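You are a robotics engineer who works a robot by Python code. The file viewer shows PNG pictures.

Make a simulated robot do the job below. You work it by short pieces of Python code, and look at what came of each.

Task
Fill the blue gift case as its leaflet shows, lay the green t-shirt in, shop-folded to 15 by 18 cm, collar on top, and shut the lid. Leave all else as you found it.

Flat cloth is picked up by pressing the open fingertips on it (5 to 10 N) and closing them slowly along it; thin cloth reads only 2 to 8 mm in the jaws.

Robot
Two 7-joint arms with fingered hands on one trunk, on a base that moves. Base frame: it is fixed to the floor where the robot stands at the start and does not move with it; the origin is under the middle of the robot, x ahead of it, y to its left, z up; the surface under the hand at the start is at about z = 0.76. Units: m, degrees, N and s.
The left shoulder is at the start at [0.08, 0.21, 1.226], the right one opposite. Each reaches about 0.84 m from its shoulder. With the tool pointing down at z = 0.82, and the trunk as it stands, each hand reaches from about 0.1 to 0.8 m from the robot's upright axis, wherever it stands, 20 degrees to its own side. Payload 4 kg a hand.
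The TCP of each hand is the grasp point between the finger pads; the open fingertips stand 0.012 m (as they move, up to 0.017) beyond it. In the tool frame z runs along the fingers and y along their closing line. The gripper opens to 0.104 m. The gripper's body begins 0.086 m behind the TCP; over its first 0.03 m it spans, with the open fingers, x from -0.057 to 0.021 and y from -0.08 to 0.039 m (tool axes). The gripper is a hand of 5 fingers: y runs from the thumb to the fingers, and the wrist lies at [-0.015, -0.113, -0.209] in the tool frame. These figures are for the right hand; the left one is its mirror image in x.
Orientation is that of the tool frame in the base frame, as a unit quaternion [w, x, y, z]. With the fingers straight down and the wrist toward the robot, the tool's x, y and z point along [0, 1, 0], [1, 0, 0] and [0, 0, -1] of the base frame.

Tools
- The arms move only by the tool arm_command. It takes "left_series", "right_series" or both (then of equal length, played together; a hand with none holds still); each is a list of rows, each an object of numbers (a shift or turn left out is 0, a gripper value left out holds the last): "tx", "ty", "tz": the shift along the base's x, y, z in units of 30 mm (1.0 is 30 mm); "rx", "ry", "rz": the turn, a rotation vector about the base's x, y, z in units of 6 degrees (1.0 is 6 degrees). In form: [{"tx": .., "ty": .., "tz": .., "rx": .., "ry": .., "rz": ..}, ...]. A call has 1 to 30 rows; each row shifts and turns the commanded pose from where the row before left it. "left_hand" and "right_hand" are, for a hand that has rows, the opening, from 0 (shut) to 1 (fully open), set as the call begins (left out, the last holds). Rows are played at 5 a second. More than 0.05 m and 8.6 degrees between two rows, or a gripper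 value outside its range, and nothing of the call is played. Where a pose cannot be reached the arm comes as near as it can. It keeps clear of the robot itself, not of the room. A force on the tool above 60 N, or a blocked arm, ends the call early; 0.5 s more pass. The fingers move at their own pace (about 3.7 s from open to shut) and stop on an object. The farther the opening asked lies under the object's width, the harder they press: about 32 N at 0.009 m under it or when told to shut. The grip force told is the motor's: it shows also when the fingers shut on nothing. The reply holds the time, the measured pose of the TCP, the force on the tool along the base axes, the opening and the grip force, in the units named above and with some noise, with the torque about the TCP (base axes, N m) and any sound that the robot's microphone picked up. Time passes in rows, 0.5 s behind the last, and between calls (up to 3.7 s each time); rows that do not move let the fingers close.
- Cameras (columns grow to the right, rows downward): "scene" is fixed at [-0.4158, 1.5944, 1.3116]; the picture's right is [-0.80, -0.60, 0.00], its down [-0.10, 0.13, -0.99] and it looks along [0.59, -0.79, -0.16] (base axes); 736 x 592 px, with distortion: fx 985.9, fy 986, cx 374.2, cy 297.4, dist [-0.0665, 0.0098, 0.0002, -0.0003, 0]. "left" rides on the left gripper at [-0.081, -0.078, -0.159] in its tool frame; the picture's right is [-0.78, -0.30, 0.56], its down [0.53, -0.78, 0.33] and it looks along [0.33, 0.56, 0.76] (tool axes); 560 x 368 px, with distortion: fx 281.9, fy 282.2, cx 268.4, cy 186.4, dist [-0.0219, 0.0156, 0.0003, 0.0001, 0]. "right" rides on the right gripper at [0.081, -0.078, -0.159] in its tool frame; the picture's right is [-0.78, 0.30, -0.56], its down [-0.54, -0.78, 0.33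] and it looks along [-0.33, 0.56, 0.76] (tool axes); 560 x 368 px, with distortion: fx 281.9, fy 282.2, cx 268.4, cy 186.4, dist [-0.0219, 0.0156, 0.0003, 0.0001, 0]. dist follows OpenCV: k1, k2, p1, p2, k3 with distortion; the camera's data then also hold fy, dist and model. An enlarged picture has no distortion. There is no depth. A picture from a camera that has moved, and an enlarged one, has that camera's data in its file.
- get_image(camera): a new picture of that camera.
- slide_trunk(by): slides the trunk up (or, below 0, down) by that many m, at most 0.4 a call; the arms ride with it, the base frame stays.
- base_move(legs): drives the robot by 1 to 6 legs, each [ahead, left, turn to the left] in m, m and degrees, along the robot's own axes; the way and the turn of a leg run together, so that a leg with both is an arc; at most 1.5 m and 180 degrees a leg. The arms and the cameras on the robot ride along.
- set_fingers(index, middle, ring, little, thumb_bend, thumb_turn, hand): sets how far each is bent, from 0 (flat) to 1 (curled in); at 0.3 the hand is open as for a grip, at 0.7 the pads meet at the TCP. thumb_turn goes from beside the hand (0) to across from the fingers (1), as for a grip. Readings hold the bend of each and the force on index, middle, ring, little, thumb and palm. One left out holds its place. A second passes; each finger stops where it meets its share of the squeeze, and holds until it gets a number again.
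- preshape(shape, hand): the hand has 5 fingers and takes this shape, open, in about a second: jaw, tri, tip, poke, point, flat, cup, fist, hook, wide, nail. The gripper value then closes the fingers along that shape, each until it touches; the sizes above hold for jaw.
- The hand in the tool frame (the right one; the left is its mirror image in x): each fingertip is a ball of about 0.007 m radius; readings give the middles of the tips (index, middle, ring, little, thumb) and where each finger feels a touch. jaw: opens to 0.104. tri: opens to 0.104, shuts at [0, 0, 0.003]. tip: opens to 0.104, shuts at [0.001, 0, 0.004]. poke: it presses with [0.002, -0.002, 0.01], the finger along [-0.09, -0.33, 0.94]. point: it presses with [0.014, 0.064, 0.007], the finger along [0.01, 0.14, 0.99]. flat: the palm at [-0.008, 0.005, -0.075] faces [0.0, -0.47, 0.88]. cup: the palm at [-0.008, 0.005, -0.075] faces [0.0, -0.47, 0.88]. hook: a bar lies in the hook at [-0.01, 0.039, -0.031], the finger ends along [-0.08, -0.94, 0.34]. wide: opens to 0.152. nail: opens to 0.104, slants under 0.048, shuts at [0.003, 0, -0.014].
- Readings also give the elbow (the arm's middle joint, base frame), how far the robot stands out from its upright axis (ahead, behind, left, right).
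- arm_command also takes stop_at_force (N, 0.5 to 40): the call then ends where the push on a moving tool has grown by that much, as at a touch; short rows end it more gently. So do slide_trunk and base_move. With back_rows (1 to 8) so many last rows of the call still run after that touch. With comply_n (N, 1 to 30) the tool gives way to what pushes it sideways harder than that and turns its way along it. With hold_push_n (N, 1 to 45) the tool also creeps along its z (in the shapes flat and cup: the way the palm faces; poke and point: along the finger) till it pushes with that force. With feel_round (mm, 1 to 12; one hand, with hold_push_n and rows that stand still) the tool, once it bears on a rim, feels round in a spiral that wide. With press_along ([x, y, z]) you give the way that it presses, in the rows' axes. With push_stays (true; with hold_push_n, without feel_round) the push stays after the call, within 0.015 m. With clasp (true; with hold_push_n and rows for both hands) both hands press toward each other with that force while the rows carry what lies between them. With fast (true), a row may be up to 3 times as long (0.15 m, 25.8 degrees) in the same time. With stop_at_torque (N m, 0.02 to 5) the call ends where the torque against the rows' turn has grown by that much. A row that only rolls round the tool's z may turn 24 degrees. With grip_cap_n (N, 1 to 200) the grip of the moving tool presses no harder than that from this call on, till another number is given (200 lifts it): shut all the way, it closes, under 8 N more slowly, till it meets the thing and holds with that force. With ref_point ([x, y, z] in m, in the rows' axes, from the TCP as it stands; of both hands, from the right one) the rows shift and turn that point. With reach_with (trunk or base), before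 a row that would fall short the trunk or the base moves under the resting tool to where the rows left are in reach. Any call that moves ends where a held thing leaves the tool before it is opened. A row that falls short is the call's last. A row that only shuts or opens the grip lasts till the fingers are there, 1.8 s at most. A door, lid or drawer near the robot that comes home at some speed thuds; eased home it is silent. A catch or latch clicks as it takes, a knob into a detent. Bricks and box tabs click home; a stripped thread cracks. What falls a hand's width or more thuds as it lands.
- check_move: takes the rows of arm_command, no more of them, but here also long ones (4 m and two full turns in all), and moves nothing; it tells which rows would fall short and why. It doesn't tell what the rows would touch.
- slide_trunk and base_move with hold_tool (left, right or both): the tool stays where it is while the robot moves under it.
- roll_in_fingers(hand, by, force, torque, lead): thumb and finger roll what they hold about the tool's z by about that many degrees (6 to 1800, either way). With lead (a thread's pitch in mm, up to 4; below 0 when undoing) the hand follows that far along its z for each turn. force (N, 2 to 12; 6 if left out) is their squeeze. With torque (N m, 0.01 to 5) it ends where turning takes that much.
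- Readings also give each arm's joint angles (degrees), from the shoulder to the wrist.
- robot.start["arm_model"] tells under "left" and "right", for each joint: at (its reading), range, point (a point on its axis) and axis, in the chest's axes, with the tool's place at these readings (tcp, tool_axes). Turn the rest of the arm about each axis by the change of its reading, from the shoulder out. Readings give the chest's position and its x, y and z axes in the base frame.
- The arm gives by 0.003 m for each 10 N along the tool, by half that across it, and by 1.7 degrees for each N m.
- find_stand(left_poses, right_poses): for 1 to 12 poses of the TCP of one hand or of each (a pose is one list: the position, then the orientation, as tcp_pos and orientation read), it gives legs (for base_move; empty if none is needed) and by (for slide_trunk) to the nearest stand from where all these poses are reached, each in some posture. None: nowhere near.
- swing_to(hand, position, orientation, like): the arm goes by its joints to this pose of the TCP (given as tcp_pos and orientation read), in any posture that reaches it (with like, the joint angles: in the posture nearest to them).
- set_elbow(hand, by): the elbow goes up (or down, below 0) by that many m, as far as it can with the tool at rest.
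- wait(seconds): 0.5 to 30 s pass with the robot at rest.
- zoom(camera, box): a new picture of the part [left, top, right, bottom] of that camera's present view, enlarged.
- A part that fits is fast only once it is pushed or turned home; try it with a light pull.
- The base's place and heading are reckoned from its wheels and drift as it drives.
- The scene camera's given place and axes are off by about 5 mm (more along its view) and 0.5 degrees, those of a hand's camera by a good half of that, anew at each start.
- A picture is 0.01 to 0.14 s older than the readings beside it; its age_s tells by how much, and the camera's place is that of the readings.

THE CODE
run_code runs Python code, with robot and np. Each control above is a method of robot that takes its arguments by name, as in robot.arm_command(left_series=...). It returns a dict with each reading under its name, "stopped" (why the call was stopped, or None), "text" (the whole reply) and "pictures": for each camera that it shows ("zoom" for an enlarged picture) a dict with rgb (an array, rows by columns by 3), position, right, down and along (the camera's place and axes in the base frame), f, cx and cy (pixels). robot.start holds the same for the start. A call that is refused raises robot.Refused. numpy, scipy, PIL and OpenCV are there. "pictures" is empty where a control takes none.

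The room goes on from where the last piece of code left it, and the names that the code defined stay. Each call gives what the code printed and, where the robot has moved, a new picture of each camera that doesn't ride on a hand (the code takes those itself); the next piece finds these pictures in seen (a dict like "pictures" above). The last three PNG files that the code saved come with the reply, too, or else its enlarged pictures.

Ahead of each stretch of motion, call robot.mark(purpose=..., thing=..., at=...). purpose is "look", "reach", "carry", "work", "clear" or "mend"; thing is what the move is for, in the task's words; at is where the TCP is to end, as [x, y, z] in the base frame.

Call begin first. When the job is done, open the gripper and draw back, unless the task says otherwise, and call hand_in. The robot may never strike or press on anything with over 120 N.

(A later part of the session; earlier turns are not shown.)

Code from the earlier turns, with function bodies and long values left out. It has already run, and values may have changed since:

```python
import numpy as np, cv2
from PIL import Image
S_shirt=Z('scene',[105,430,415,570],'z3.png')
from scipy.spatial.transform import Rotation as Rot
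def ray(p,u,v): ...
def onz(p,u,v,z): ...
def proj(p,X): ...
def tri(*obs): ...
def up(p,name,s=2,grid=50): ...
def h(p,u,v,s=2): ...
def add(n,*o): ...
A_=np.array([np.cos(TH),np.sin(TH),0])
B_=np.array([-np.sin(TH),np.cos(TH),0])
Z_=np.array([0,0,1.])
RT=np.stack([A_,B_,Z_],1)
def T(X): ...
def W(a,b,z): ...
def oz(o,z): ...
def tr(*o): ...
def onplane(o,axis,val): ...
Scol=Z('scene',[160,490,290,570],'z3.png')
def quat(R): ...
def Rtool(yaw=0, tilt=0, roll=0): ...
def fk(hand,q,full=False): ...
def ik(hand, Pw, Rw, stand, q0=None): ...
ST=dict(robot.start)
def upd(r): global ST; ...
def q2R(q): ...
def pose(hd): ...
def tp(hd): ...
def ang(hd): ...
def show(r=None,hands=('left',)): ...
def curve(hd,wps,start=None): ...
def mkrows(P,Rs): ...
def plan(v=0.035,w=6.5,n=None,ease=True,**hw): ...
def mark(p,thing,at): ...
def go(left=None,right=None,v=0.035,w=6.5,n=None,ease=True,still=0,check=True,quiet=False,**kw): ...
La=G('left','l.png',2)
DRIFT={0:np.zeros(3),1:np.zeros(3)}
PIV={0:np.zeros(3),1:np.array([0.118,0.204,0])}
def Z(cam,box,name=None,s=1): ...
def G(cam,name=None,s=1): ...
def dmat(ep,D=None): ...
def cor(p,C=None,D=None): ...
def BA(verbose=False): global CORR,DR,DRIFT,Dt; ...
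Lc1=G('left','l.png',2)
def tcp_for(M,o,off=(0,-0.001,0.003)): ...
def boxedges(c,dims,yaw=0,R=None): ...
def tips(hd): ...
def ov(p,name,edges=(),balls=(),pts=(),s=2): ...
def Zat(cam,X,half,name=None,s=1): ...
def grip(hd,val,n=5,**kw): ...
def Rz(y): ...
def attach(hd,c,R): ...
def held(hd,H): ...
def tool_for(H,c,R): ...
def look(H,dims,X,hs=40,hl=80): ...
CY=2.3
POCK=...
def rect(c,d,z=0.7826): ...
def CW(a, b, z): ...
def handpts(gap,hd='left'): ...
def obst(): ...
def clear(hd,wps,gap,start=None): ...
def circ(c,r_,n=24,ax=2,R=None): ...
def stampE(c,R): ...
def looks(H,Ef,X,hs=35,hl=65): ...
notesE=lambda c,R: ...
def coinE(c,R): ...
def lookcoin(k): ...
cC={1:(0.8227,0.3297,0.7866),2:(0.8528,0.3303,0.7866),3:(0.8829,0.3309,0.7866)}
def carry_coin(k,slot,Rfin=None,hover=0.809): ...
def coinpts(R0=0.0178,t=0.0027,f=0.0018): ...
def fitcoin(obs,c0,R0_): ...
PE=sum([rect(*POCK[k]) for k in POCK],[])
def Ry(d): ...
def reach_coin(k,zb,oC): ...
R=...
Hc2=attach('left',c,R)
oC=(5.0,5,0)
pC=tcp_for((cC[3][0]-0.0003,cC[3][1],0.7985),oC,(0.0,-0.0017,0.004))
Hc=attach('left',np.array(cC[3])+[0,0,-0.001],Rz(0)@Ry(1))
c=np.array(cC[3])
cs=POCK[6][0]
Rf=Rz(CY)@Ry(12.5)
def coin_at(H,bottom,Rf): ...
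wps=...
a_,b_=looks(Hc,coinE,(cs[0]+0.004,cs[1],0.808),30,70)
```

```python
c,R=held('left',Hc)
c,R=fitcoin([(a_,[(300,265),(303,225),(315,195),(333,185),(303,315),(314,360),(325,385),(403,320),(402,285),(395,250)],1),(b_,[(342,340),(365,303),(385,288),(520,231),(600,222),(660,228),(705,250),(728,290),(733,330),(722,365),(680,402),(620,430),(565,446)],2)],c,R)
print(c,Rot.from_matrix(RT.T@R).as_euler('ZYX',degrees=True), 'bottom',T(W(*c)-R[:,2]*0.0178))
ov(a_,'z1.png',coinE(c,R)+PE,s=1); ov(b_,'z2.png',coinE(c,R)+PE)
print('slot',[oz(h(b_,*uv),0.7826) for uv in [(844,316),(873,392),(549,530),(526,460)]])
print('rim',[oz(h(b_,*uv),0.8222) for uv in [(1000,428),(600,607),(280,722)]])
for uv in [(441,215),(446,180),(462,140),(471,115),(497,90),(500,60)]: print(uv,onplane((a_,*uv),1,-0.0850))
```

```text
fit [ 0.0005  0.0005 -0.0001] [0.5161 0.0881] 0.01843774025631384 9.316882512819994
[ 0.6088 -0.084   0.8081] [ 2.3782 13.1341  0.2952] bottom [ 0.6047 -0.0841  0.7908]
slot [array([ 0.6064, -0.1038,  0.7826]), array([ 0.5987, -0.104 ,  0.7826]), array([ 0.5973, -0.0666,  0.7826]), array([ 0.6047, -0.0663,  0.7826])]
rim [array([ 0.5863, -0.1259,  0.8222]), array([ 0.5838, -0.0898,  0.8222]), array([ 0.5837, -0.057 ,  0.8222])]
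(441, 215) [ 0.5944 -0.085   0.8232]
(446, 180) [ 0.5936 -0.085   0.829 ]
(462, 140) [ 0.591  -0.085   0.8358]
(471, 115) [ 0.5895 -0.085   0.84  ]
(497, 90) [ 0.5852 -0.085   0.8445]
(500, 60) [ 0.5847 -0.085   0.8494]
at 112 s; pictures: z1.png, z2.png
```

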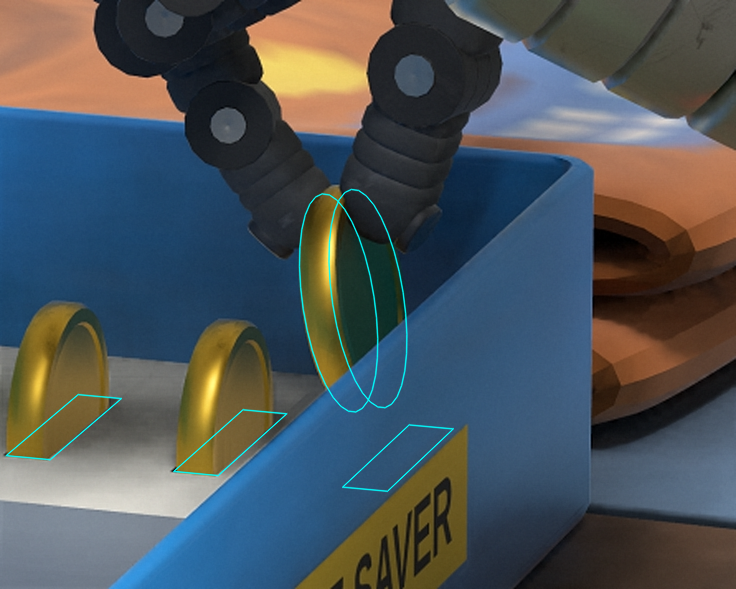

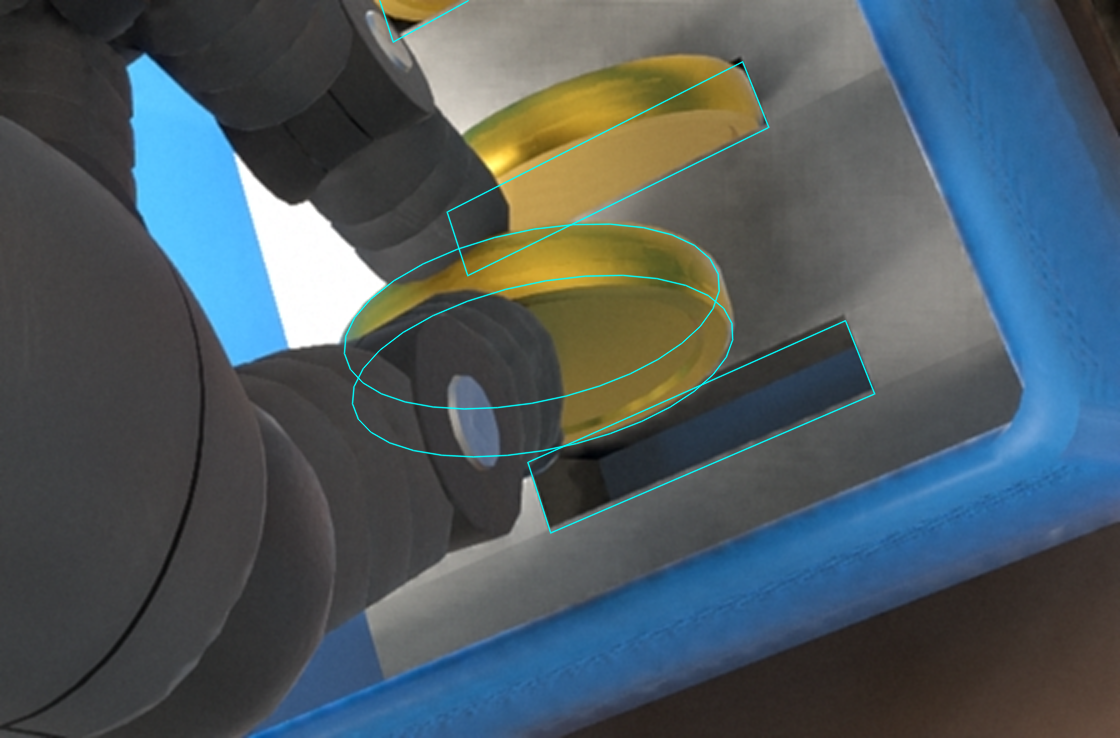

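```python
Hc3=attach('left',c,R); Rf=Rz(CY)@Ry(12)
r=go(left=[coin_at(Hc3,(0.6022,-0.0851,0.785),Rf),coin_at(Hc3,(0.6012,-0.0852,0.7768),Rf)],n=6,stop_at_force=5)
c,R=held('left',Hc3); print('bottom',T(W(*c)-R[:,2]*0.0178),ST['left_bend'],ST['left_fingertips'])
a_,b_=looks(Hc3,coinE,(cs[0]+0.004,cs[1],0.80),30,70)
```

```text
t 113.1 stopped: None
left tcp [ 0.6076 -0.0862  0.8107] ang [ 7.4 -5.4  0.5] F [-0.2  0.1 -0.5] gap 0.0053 grip 9.2 ff [8.1, 0.0, 0.1, 0.1, 8.0, 0.0] q [-29.7, 48.1, -38.5, 59.8, -3.7, -96.1, 80.8]
  | left joints allow a turn about the tool's z of: [150.0, -50.0]
bottom [ 0.6005 -0.0855  0.7769] [0.7, 1.0, 1.0, 1.0, 0.68, 1.0] [[-0.0014, 0.0069, 0.0035], [0.0091, -0.002, -0.0589], [0.0254, -0.0036, -0.0663], [0.0373, -0.0042, -0.0708], [0.0002, -0.0082, 0.002]]
held at [ 0.6042 -0.0853  0.7943]
at 113 s; pictures: scene, z1.png, z2.png
```

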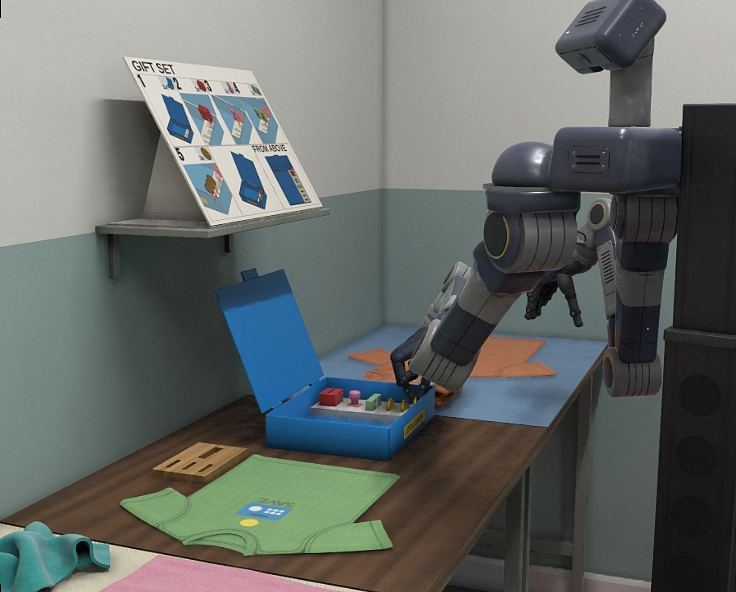

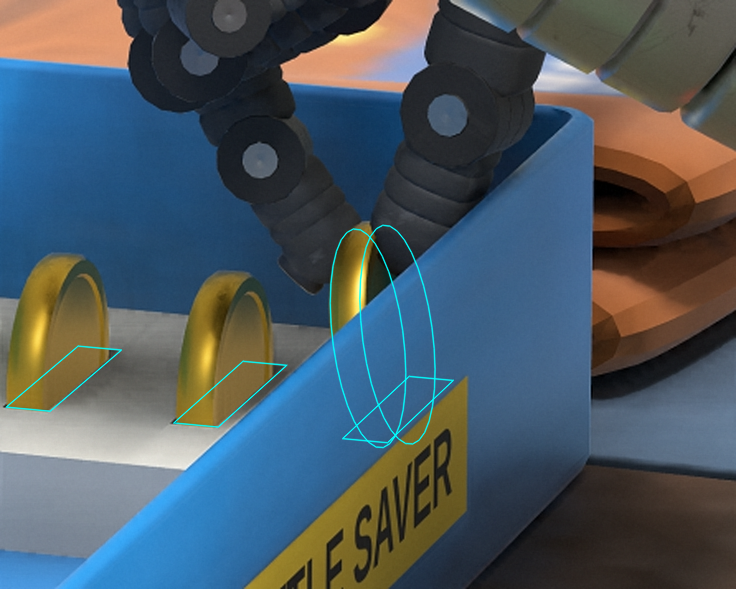

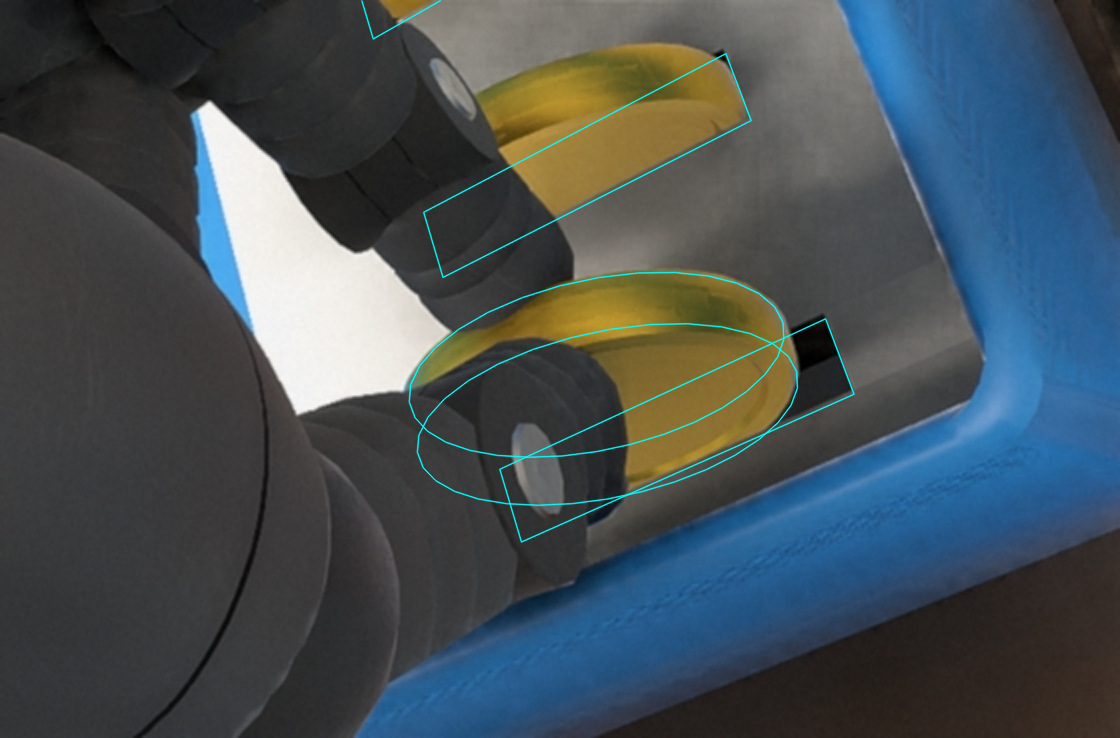

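```python
mark('clear','gold coin',tp('left')+[0.01,0.01,0.06])
r=upd(robot.set_fingers(index=0.65,thumb_bend=0.67,hand='left')); show(r); print(ST['left_bend'],ST['left_fingertips'])
a_=Zat('scene',(0.61,-0.085,0.80),30,'z1.png'); b_=Zat('left',(0.606,-0.085,0.795),70,'z2.png',2)
```

```text
t 114.4 stopped: None
left tcp [ 0.6076 -0.0865  0.811 ] ang [ 7.4 -5.5  0.4] F [-0.2  0.1 -0.5] gap 0.0076 grip 0.1 ff [0.0, 0.0, 0.0, 0.0, 0.0, 0.0] q [-29.7, 48.1, -38.5, 59.9, -3.6, -96.1, 80.8]
[0.66, 1.0, 1.0, 1.0, 0.68, 1.0] [[-0.0022, 0.0124, 0.0039], [0.0091, -0.002, -0.0589], [0.0254, -0.0036, -0.0663], [0.0373, -0.0042, -0.0708], [-0.0008, -0.0098, 0.003]]
at 114 s; pictures: scene, z1.png, z2.png
```

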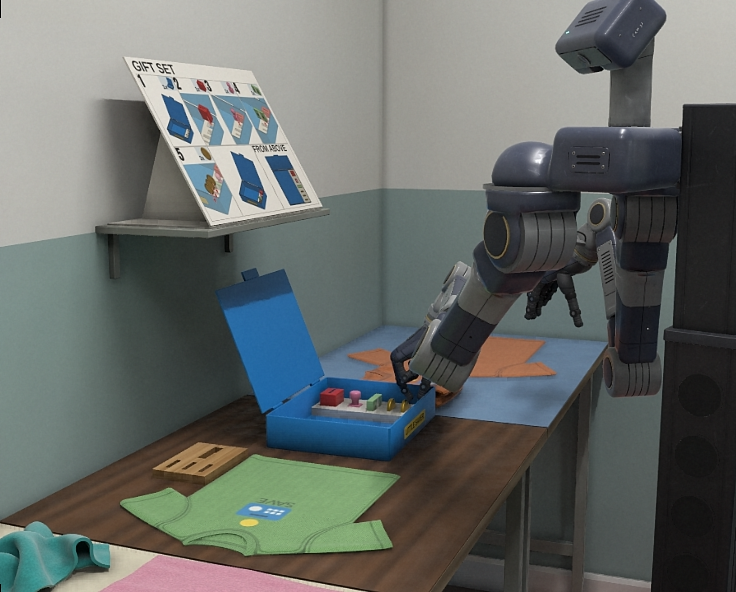

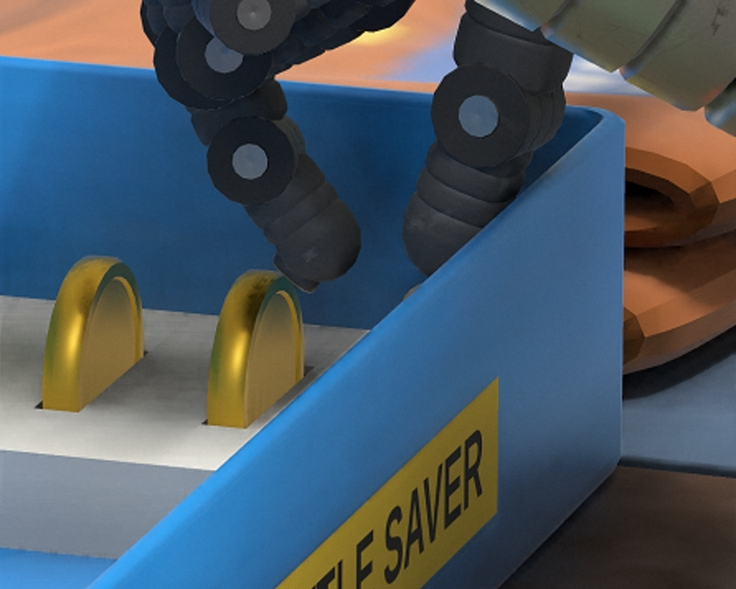

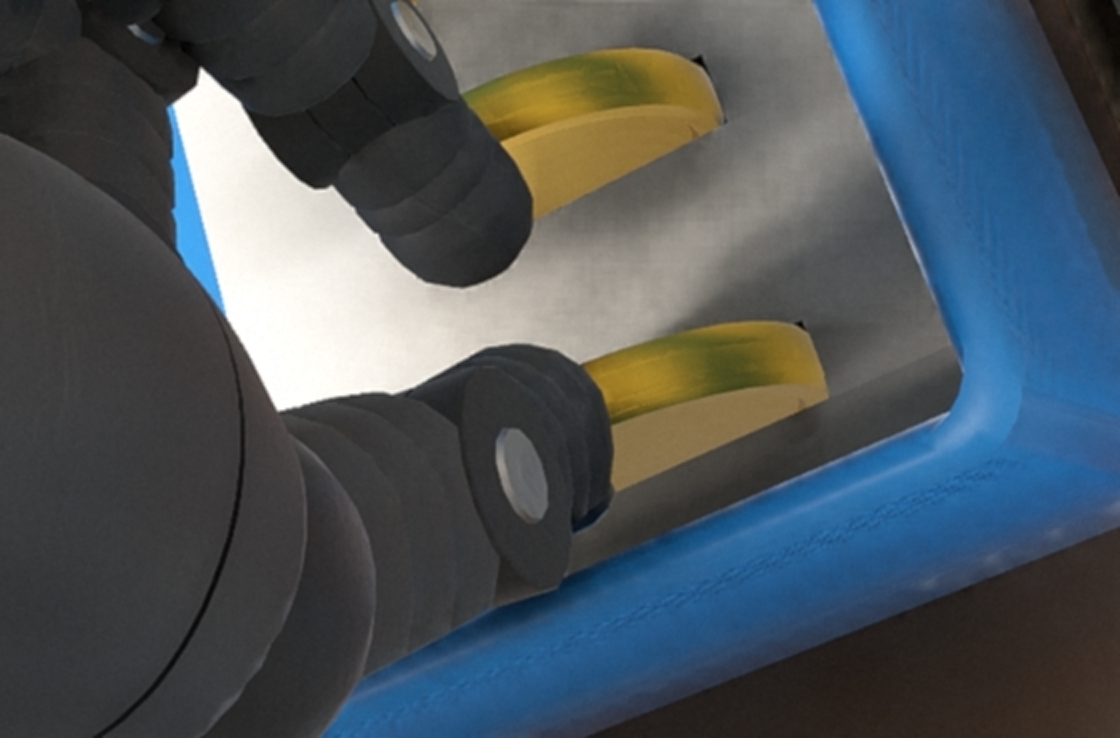

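```python
zs=0.765
for n,uv in dict(hemfar=(750,165),armpitfar=(574,351),slvf1=(563,315),shF=(497,470),armpitnear=(835,643),slvn1=(912,687),neckfront=(570,545)).items(): print(n,oz(h(La,*uv),zs))
for n,uv in dict(hemfar=(355,245),hemnear=(701,296),armpitnear=(590,406),slvn1=(655,400),slvn2=(683,464),shN=(462,479),colN=(333,486),colF=(188,461),shF=(125,416),slvf2=(38,362),slvf1=(157,324),armpitfar=(197,345)).items(): print(n,oz((S_shirt,*uv),zs))
print('neck',oz((Scol,330,392),0.7635),oz((Scol,400,316),0.766))
print(oz(h(Lc1,573,208),zs),oz(h(Lc1,851,503),zs))
xy=W(0.08,0.36,0); st2=(xy[0],xy[1],15.2,1.175); print(st2)
for hd,p,o in [('left',(0.738,0.53,0.77),(0,0)),('right',(0.738,0.24,0.77),(0,0)),('left',(0.77,0.53,1.06),(0,30)),('right',(0.77,0.24,1.06),(0,30)),('left',(0.45,0.53,0.775),(0,25)),('right',(0.45,0.24,0.775),(0,25)),('right',(0.78,0.064,0.96),(0,15)),('right',(0.62,0.064,0.78),(0,0)),('right',(0.52,0.24,0.77),(90,0)),('right',(0.52,0.56,0.78),(90,0)),('left',(0.52,0.24,0.77),(-90,0)),('left',(0.52,0.56,0.78),(-90,20))]:
    q,e,el,wr=ik(hd,W(*p),Rtool(*o),st2); print(hd,p,o,np.round(q),round(e,1),el)
```

```text
hemfar [0.7996 0.2225 0.765 ]
armpitfar [0.8005 0.4261 0.765 ]
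slvf1 [0.8375 0.4119 0.765 ]
shF [0.7727 0.5447 0.765 ]
armpitnear [0.5258 0.4267 0.765 ]
slvn1 [0.4911 0.4123 0.765 ]
neckfront [0.6766 0.5263 0.765 ]
hemfar [0.7996 0.2114 0.765 ]
hemnear [0.5278 0.2233 0.765 ]
armpitnear [0.5257 0.4269 0.765 ]
slvn1 [0.4925 0.4044 0.765 ]
slvn2 [0.4447 0.4854 0.765 ]
shN [0.5528 0.548  0.765 ]
colN [0.6155 0.5817 0.765 ]
colF [0.7085 0.5815 0.765 ]
shF [0.7785 0.5393 0.765 ]
slvf2 [0.8787 0.4853 0.765 ]
slvf1 [0.8455 0.4009 0.765 ]
armpitfar [0.8004 0.4243 0.765 ]
neck [0.6636 0.5673 0.7635] [0.6672 0.5271 0.766 ]
[0.8008 0.2238 0.765 ] [0.528  0.2232 0.765 ]
(np.float64(-0.01718678475292637), np.float64(0.3683810723013013), 15.2, 1.175)
left (0.738, 0.53, 0.77) (0, 0) [ 22.  47. -54.  58.  22. -56.  26.] 0.0 [0.3488 0.6639 0.9637]
right (0.738, 0.24, 0.77) (0, 0) [  0.  41. -19.  56.   1. -59.  18.] 0.0 [0.3389 0.1423 0.9349]
left (0.77, 0.53, 1.06) (0, 30) [ 27.  59. -47.  86.  14. -65.  31.] 0.0 [0.3742 0.6937 1.0082]
right (0.77, 0.24, 1.06) (0, 30) [  2.  50. -19.  85.  -4. -69.  19.] 0.0 [0.3773 0.1335 0.9699]
left (0.45, 0.53, 0.775) (0, 25) [ 50. -46. -23. 117.  44. -29. -72.] 0.0 [0.0041 0.3985 0.9809]
right (0.45, 0.24, 0.775) (0, 25) [-27. -32.  -5. 115. -53. -37.  61.] 0.0 [0.0035 0.0665 0.9304]
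right (0.78, 0.064, 0.96) (0, 15) [ 18.  50. -10.  69.  15. -68.  -7.] 0.0 [0.3657 0.0788 0.9692]
right (0.62, 0.064, 0.78) (0, 0) [ 20.  19.  -6.  87.  11. -71. -15.] 0.0 [0.2332 0.1191 0.8854]
right (0.52, 0.24, 0.77) (90, 0) [  11.   22.  -10.   82.   42. -101.  -82.] 0.0 [0.2483 0.1276 0.889 ]
right (0.52, 0.56, 0.78) (90, 0) [-29.  42. -18.  54.  40. -70. -49.] 0.0 [0.3256 0.2362 0.9413]
left (0.52, 0.24, 0.77) (-90, 0) [  2.  43. -59.  68.  61. -64. -44.] 0.0 [0.3552 0.5927 0.9499]
left (0.52, 0.56, 0.78) (-90, 20) [ 53.  33. -49.  67.  81. -98. -94.] 0.0 [0.2374 0.7001 0.917 ]
at 114 s; pictures: none, as the robot has not moved
```

```python
def rel2now(p,o,new):
    # pose wanted after the drive -> pose now (table frame)
    x,y,hd_=ST['robot x, y, heading']; Rn=Rot.from_euler('z',new[2],degrees=True).as_matrix(); Ro=Rot.from_euler('z',hd_,degrees=True).as_matrix()
    P=Ro@Rn.T@(W(*p)-[new[0],new[1],0])+[x,y,0]; return (T(P),Ro@Rn.T@Rtool(*o))
wl=rel2now((0.58,0.53,0.88),(0,0),st2); wr=rel2now((0.58,0.225,0.89),(0,0),st2); print(wl[0],wr[0])
p=tp('left')
mark('clear','gift case',wl[0])
lw=[(p+[0.002,0,0.03],None),((0.64,0.0,0.88),(0,-2,0)),((0.68,0.14,0.885),(-10,0,0)),wl]
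pr=tp('right')
rw=[(pr+[0.002,0,0],None),(pr+[0.03,0.02,-0.005],(-23,0,0)),((0.52,-0.17,0.91),(-18,0,0)),wr]
print(clear('left',lw,0.02),clear('right',rw,0.06,))
go(left=lw,right=rw,v=0.028,right_hand=0.5)
Rchk=Zat('right',(0.70,-0.082,0.79),130,'z1.png',2)
r=upd(robot.preshape(shape='jaw',hand='left'))
```

```text
[0.6946 0.1988 0.88  ] [ 0.6147 -0.0955  0.89  ]
{'lid': (0.099, 1.0, 1), 'shelf': (0.166, 1.0, 18), 'wall': (0.261, 1.0, 17), 'rim': (-0.001, 0.0, 5)} {'lid': (0.166, 1.0, 1), 'shelf': (0.214, 1.0, 7), 'wall': (0.356, 1.0, 2), 'rim': (0.056, 1.0, 4)}
t 119.1 stopped: None
left tcp [0.6948 0.1991 0.8806] ang [-15.1  -0.2   0. ] F [ 1.3 -0.9 -2.3] gap 0.0103 grip 0.0 ff [0.0, 0.0, 0.0, 0.1, 0.1, 0.0] q [26.8, 24.1, -38.1, 109.1, 6.3, -91.8, 16.1]
right tcp [ 0.615  -0.0947  0.8904] ang [-15.4   0.2  -0.1] F [ 0.2 -0.8  1.2] gap 0.0513 grip 0.1 ff [0.1, 0.0, 0.0, 0.0, 0.0, 0.1] q [16.9, 25.6, -34.8, 108.7, 2.3, -94.4, 20.8]
  | left joints allow a turn about the tool's z of: [210.0, -190.0]
  | right joints allow a turn about the tool's z of: [50.0, -210.0]
at 120 s; pictures: scene, z1.png
```

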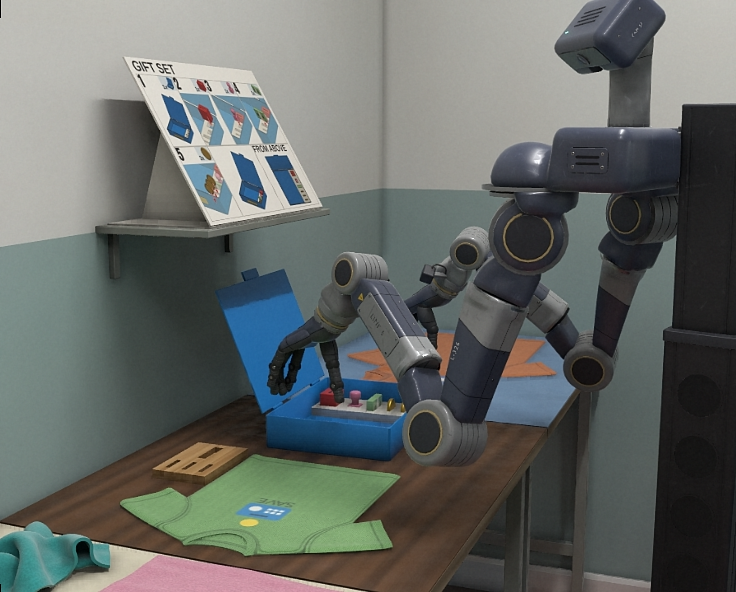

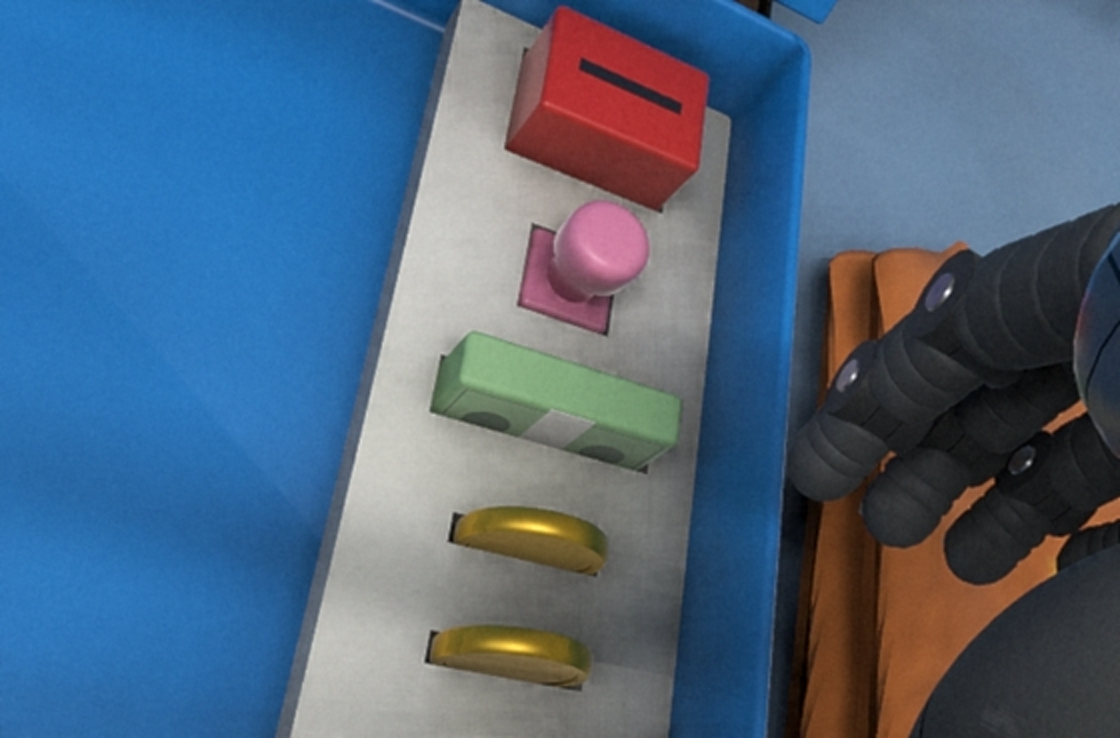

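```python
mark('reach','green t-shirt',(0.58,0.53,0.88))
r=upd(robot.base_move(legs=[[-0.112,0.180,15.1]])); show(r,('left','right')); print(r['robot x, y, heading'])
EPOCH=2; DRIFT[2]=DRIFT[1].copy(); PIV[2]=np.array([*r['robot x, y, heading'][:2],0]); DR,Dt=dmat(2)
L2=G('left','l.png',2); R2=G('right','r.png',2)
```

```text
t 122.5 stopped: None
left tcp [0.5781 0.5281 0.8804] ang [ 0.3 -0.2  0. ] F [ 0.7  0.5 -1.1] gap 0.0968 grip 0.1 ff [0.1, 0.1, 0.0, 0.0, 0.0, 0.0] q [26.8, 24.1, -38.1, 109.1, 6.3, -91.8, 16.1]
right tcp [0.5781 0.2235 0.8902] ang [-0.2  0.2 -0.1] F [ 1.2 -0.3  0.1] gap 0.0513 grip 0.1 ff [0.0, 0.0, 0.0, 0.0, 0.0, 0.0] q [16.9, 25.6, -34.8, 108.7, 2.2, -94.4, 20.8]
[-0.0142, 0.3661, 15.0]
at 123 s; pictures: scene, l.png, r.png
```

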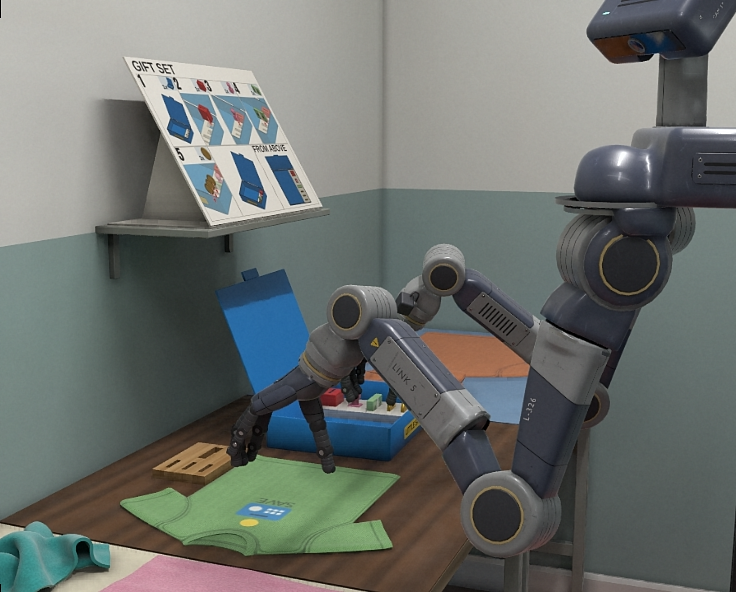

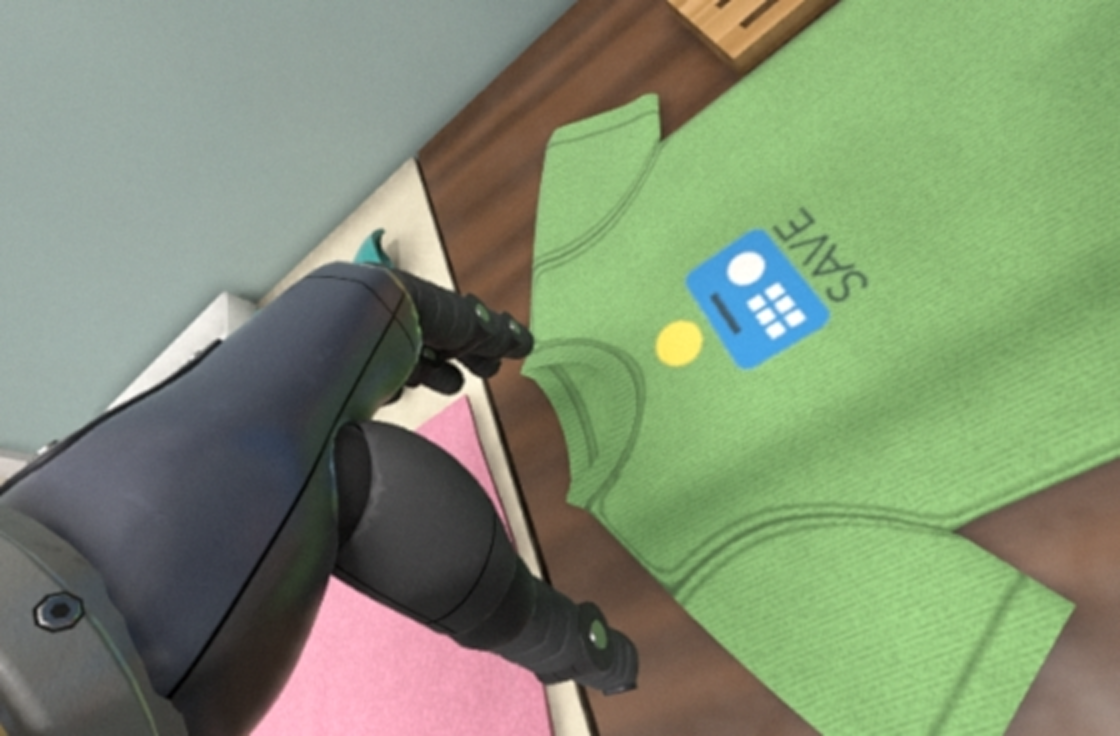

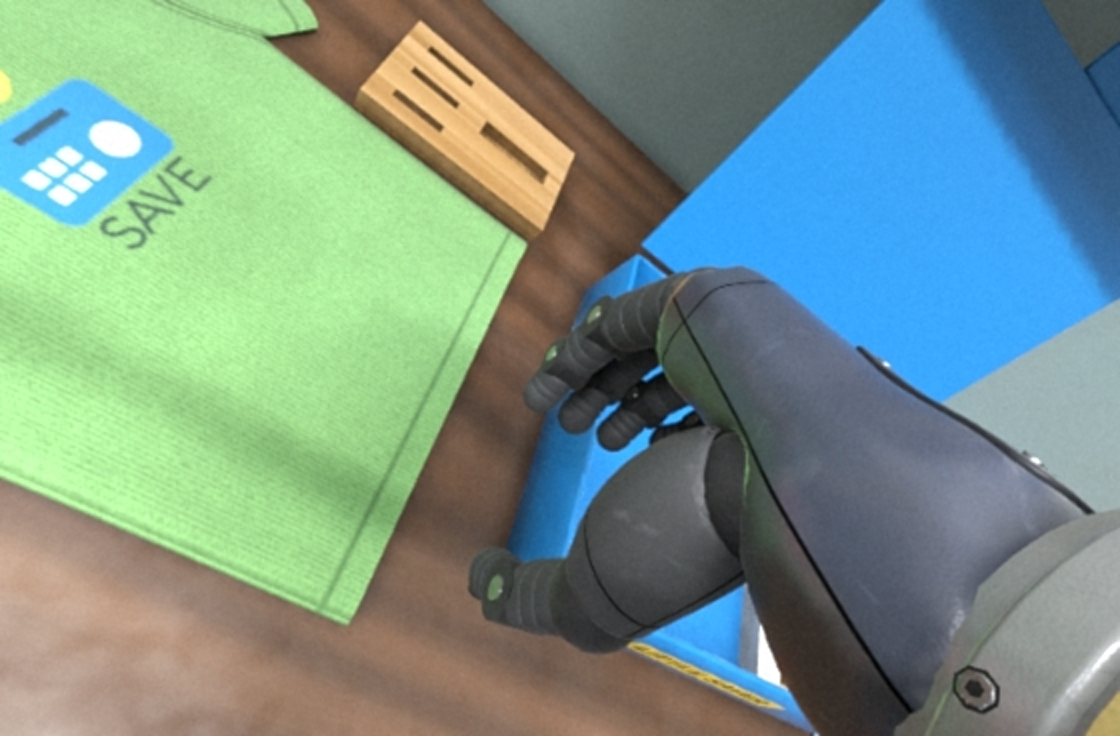

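```python
add('yel',h(L2,679,343)); add('wht',h(L2,746,268),h(R2,115,139)); add('rackNL',h(L2,732,57),h(R2,360,89)); add('rackFL',h(R2,420,21)); add('rackFR',h(R2,575,154)); add('rackNR',h(R2,543,226))
BA()
def top(p,z=0.765,ar=(0.36,0.92),br=(0.14,0.64),res=0.0007):
    # rectified view: a grows upward, b grows to the left
    aa=np.arange(ar[1],ar[0],-res); bb=np.arange(br[1],br[0],-res); Bg,Ag=np.meshgrid(bb,aa)
    X=Ag[...,None]*A_+Bg[...,None]*B_+z*Z_; q=cor(p); X=X.reshape(-1,3); uv=proj(q,X)
    c=(X-q['position']); dz=c@q['along']; bad=(dz<0.02)|(np.linalg.norm(c,axis=1)>dz*2.0); uv[bad]=-10
    uv=uv.reshape(*Ag.shape,2).astype(np.float32)
    im=cv2.remap(p['rgb'],uv[...,0],uv[...,1],cv2.INTER_CUBIC)
    for a in np.arange(np.ceil(ar[0]/0.05)*0.05,ar[1],0.05):
        y=int(round((ar[1]-a)/res)); im[y:y+1,::4]=(255,255,0); cv2.putText(im,'%.2f'%a,(2,y-2),0,0.4,(255,255,0),1)
    for b in np.arange(np.ceil(br[0]/0.05)*0.05,br[1],0.05):
        x=int(round((br[1]-b)/res)); im[::4,x:x+1]=(255,255,0); cv2.putText(im,'%.2f'%b,(x+2,12),0,0.4,(255,255,0),1)
    return im
def tops(ps,name,**kw): Image.fromarray(np.concatenate([top(p,**kw) for p in ps],1)).save(name)
tops([L2,R2],'t.png')
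```

```text
rackNR [0.8079 0.2191 0.7785] [0.0005, 0.0006, 0.0008, 0.0017]
rackNL [0.8049 0.3672 0.7781] [0.0002, 0.0001, 0.0004, 0.0007]
{'scene': array([-0.0015,  0.0017,  0.0015, -0.0016,  0.0011,  0.0024]), 'left': array([-0.0002,  0.0008,  0.0002,  0.0025, -0.0039, -0.0016]), 'right': array([ 0.0011,  0.    , -0.0001, -0.0004,  0.0009, -0.0041])} {0: array([0., 0., 0.]), 1: array([ 0.    ,  0.0009, -0.0018]), 2: array([ 0.0001,  0.0018, -0.0047])} 19.9852118215232
at 123 s; pictures: t.png
```

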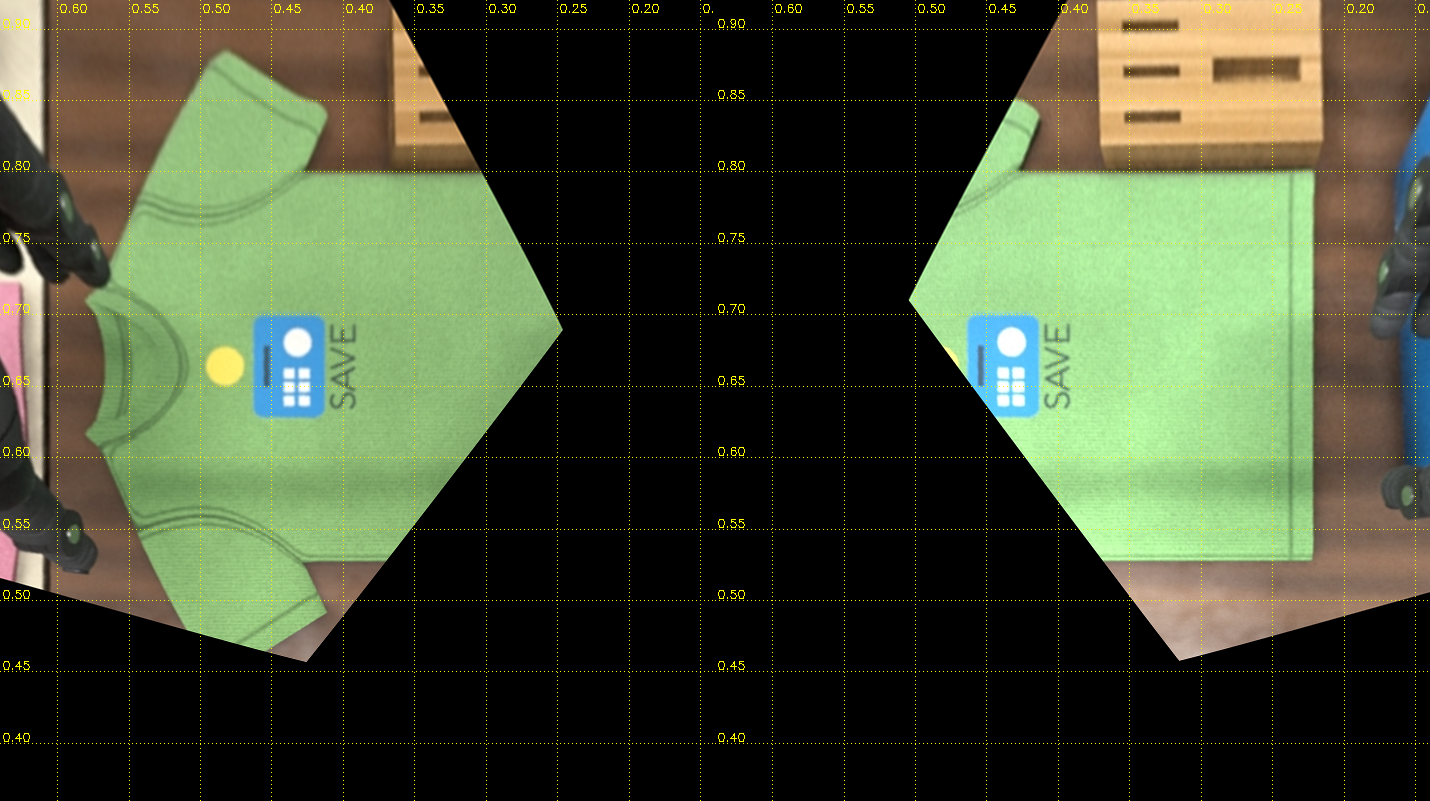

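```python
bL,bR=0.528,0.243
mark('reach','green t-shirt',(0.741,bL,0.775))
go(left=[((0.715,bL,0.825),(0,0,0)),((0.7415,bL,0.780),(0,0,0))],right=[((0.715,bR,0.83),(0,0,0)),((0.7415,bR,0.780),(0,0,0))],v=0.02,left_hand=0.5,grip_cap_n=200)
def both(n,**kw):
    r=upd(robot.arm_command(left_series=[dict(tx=0)]*n,right_series=[dict(tx=0)]*n,**kw)); show(r,('left','right')); return r
mark('work','green t-shirt',(0.741,bL,0.773))
both(5,hold_push_n=7)
L3=G('left','l.png',2); R3=G('right','r.png',2)
```

```text
t 126.8 stopped: None
left tcp [0.7411 0.5275 0.7798] ang [-0.1 -0.2  0. ] F [ 0.6 -0.4 -2.2] gap 0.0513 grip 0.0 ff [0.0, 0.0, 0.0, 0.1, 0.0, 0.0] q [14.3, 41.9, -33.5, 59.7, 11.7, -60.3, 16.8]
right tcp [0.7411 0.2424 0.78  ] ang [ 0.1 -0.1 -0.1] F [ 0.8 -1.3  0.5] gap 0.0513 grip 0.1 ff [0.0, 0.0, 0.1, 0.1, 0.0, 0.0] q [5.5, 42.9, -30.9, 57.4, 6.8, -60.8, 22.8]
  | left joints allow a turn about the tool's z of: [70.0, -80.0]
  | right joints allow a turn about the tool's z of: [70.0, -70.0]
t 128.3 stopped: None
left tcp [0.7421 0.5278 0.7729] ang [-0.1  0.1 -0.1] F [-0.4 -0.6  8.1] gap 0.0522 grip 0.0 ff [0.1, 0.1, 0.0, 0.0, 0.0, 0.0] q [13.9, 42.0, -33.4, 57.7, 11.8, -58.4, 16.6]
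right tcp [0.7417 0.2431 0.7737] ang [ 0.1  0.3 -0. ] F [ 1.8 -1.8  7.2] gap 0.052 grip 0.1 ff [0.1, 0.0, 0.0, 0.1, 0.0, 0.0] q [5.1, 42.9, -30.9, 55.6, 6.6, -58.9, 23.1]
  | left joints allow a turn about the tool's z of: [70.0, -80.0]
  | right joints allow a turn about the tool's z of: [70.0, -70.0]
at 128 s; pictures: scene, l.png, r.png
```

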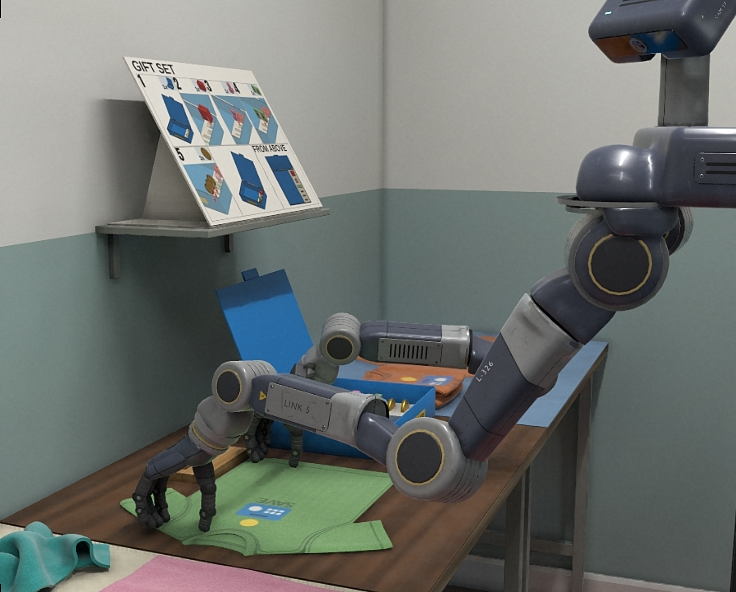

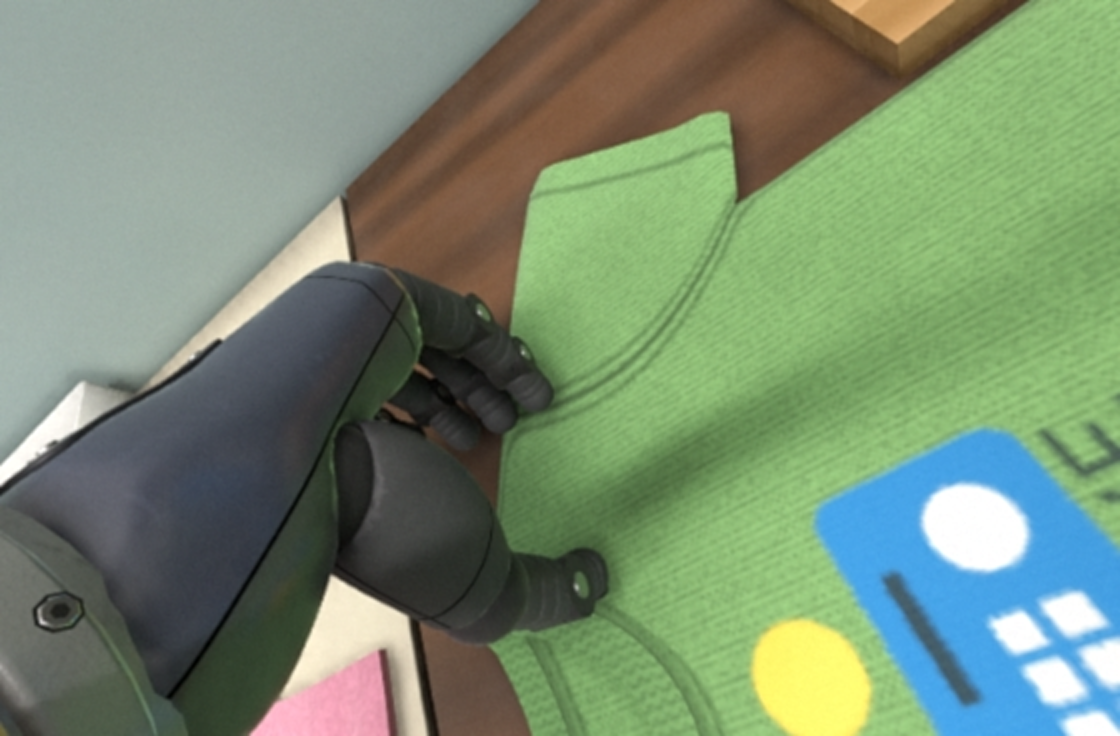

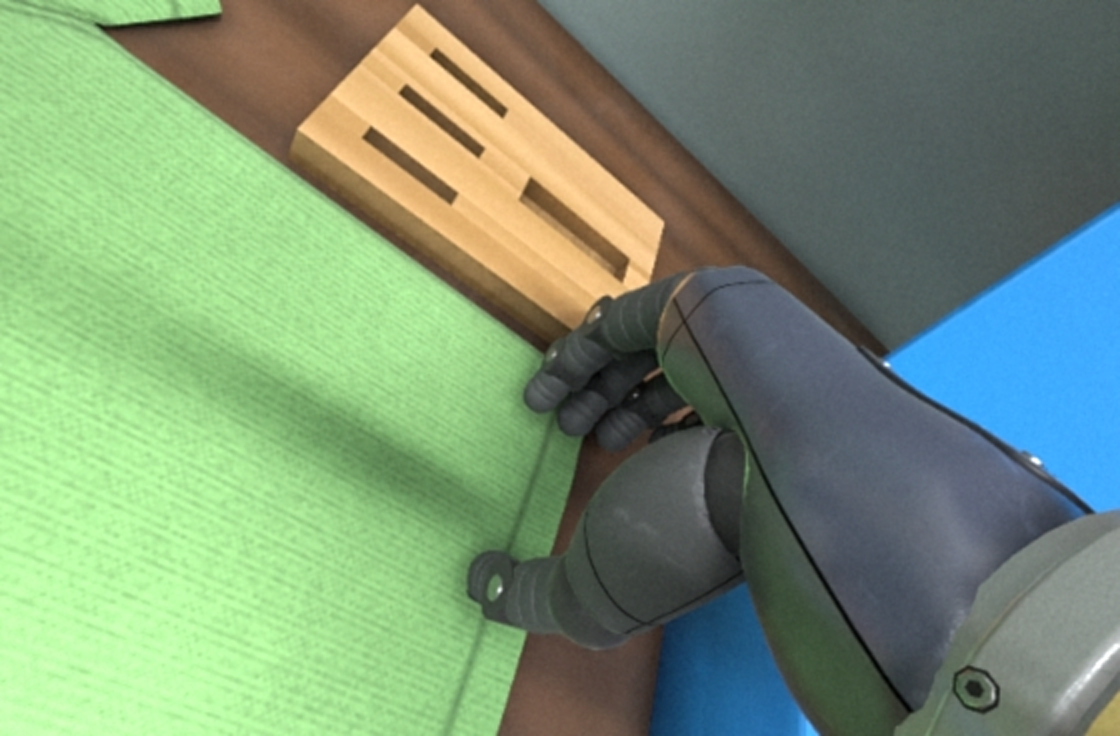

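```python
both(11,hold_push_n=7,left_hand=0.0,right_hand=0.0)
L3=G('left','l.png',2); R3=G('right','r.png',2)
Z('scene',[105,420,415,570],'z1.png');
```

```text
t 133.3 stopped: None
left tcp [0.7419 0.5276 0.7728] ang [-0.1  0.2 -0.1] F [-0.8 -1.4  6.7] gap 0.0 grip 31.7 ff [0.1, 0.0, 0.1, 0.1, 0.0, 0.1] q [13.9, 41.8, -33.4, 58.0, 11.6, -58.4, 16.7]
right tcp [0.7418 0.244  0.7741] ang [ 0.2  0.4 -0.1] F [ 1.9 -0.8  7.8] gap 0.0 grip 31.3 ff [0.1, 0.0, 0.0, 0.0, 0.1, 0.0] q [5.0, 42.8, -30.8, 55.8, 6.5, -59.0, 23.1]
  | left joints allow a turn about the tool's z of: [70.0, -80.0]
  | right joints allow a turn about the tool's z of: [70.0, -70.0]
at 133 s; pictures: scene, l.png, r.png, z1.png
```

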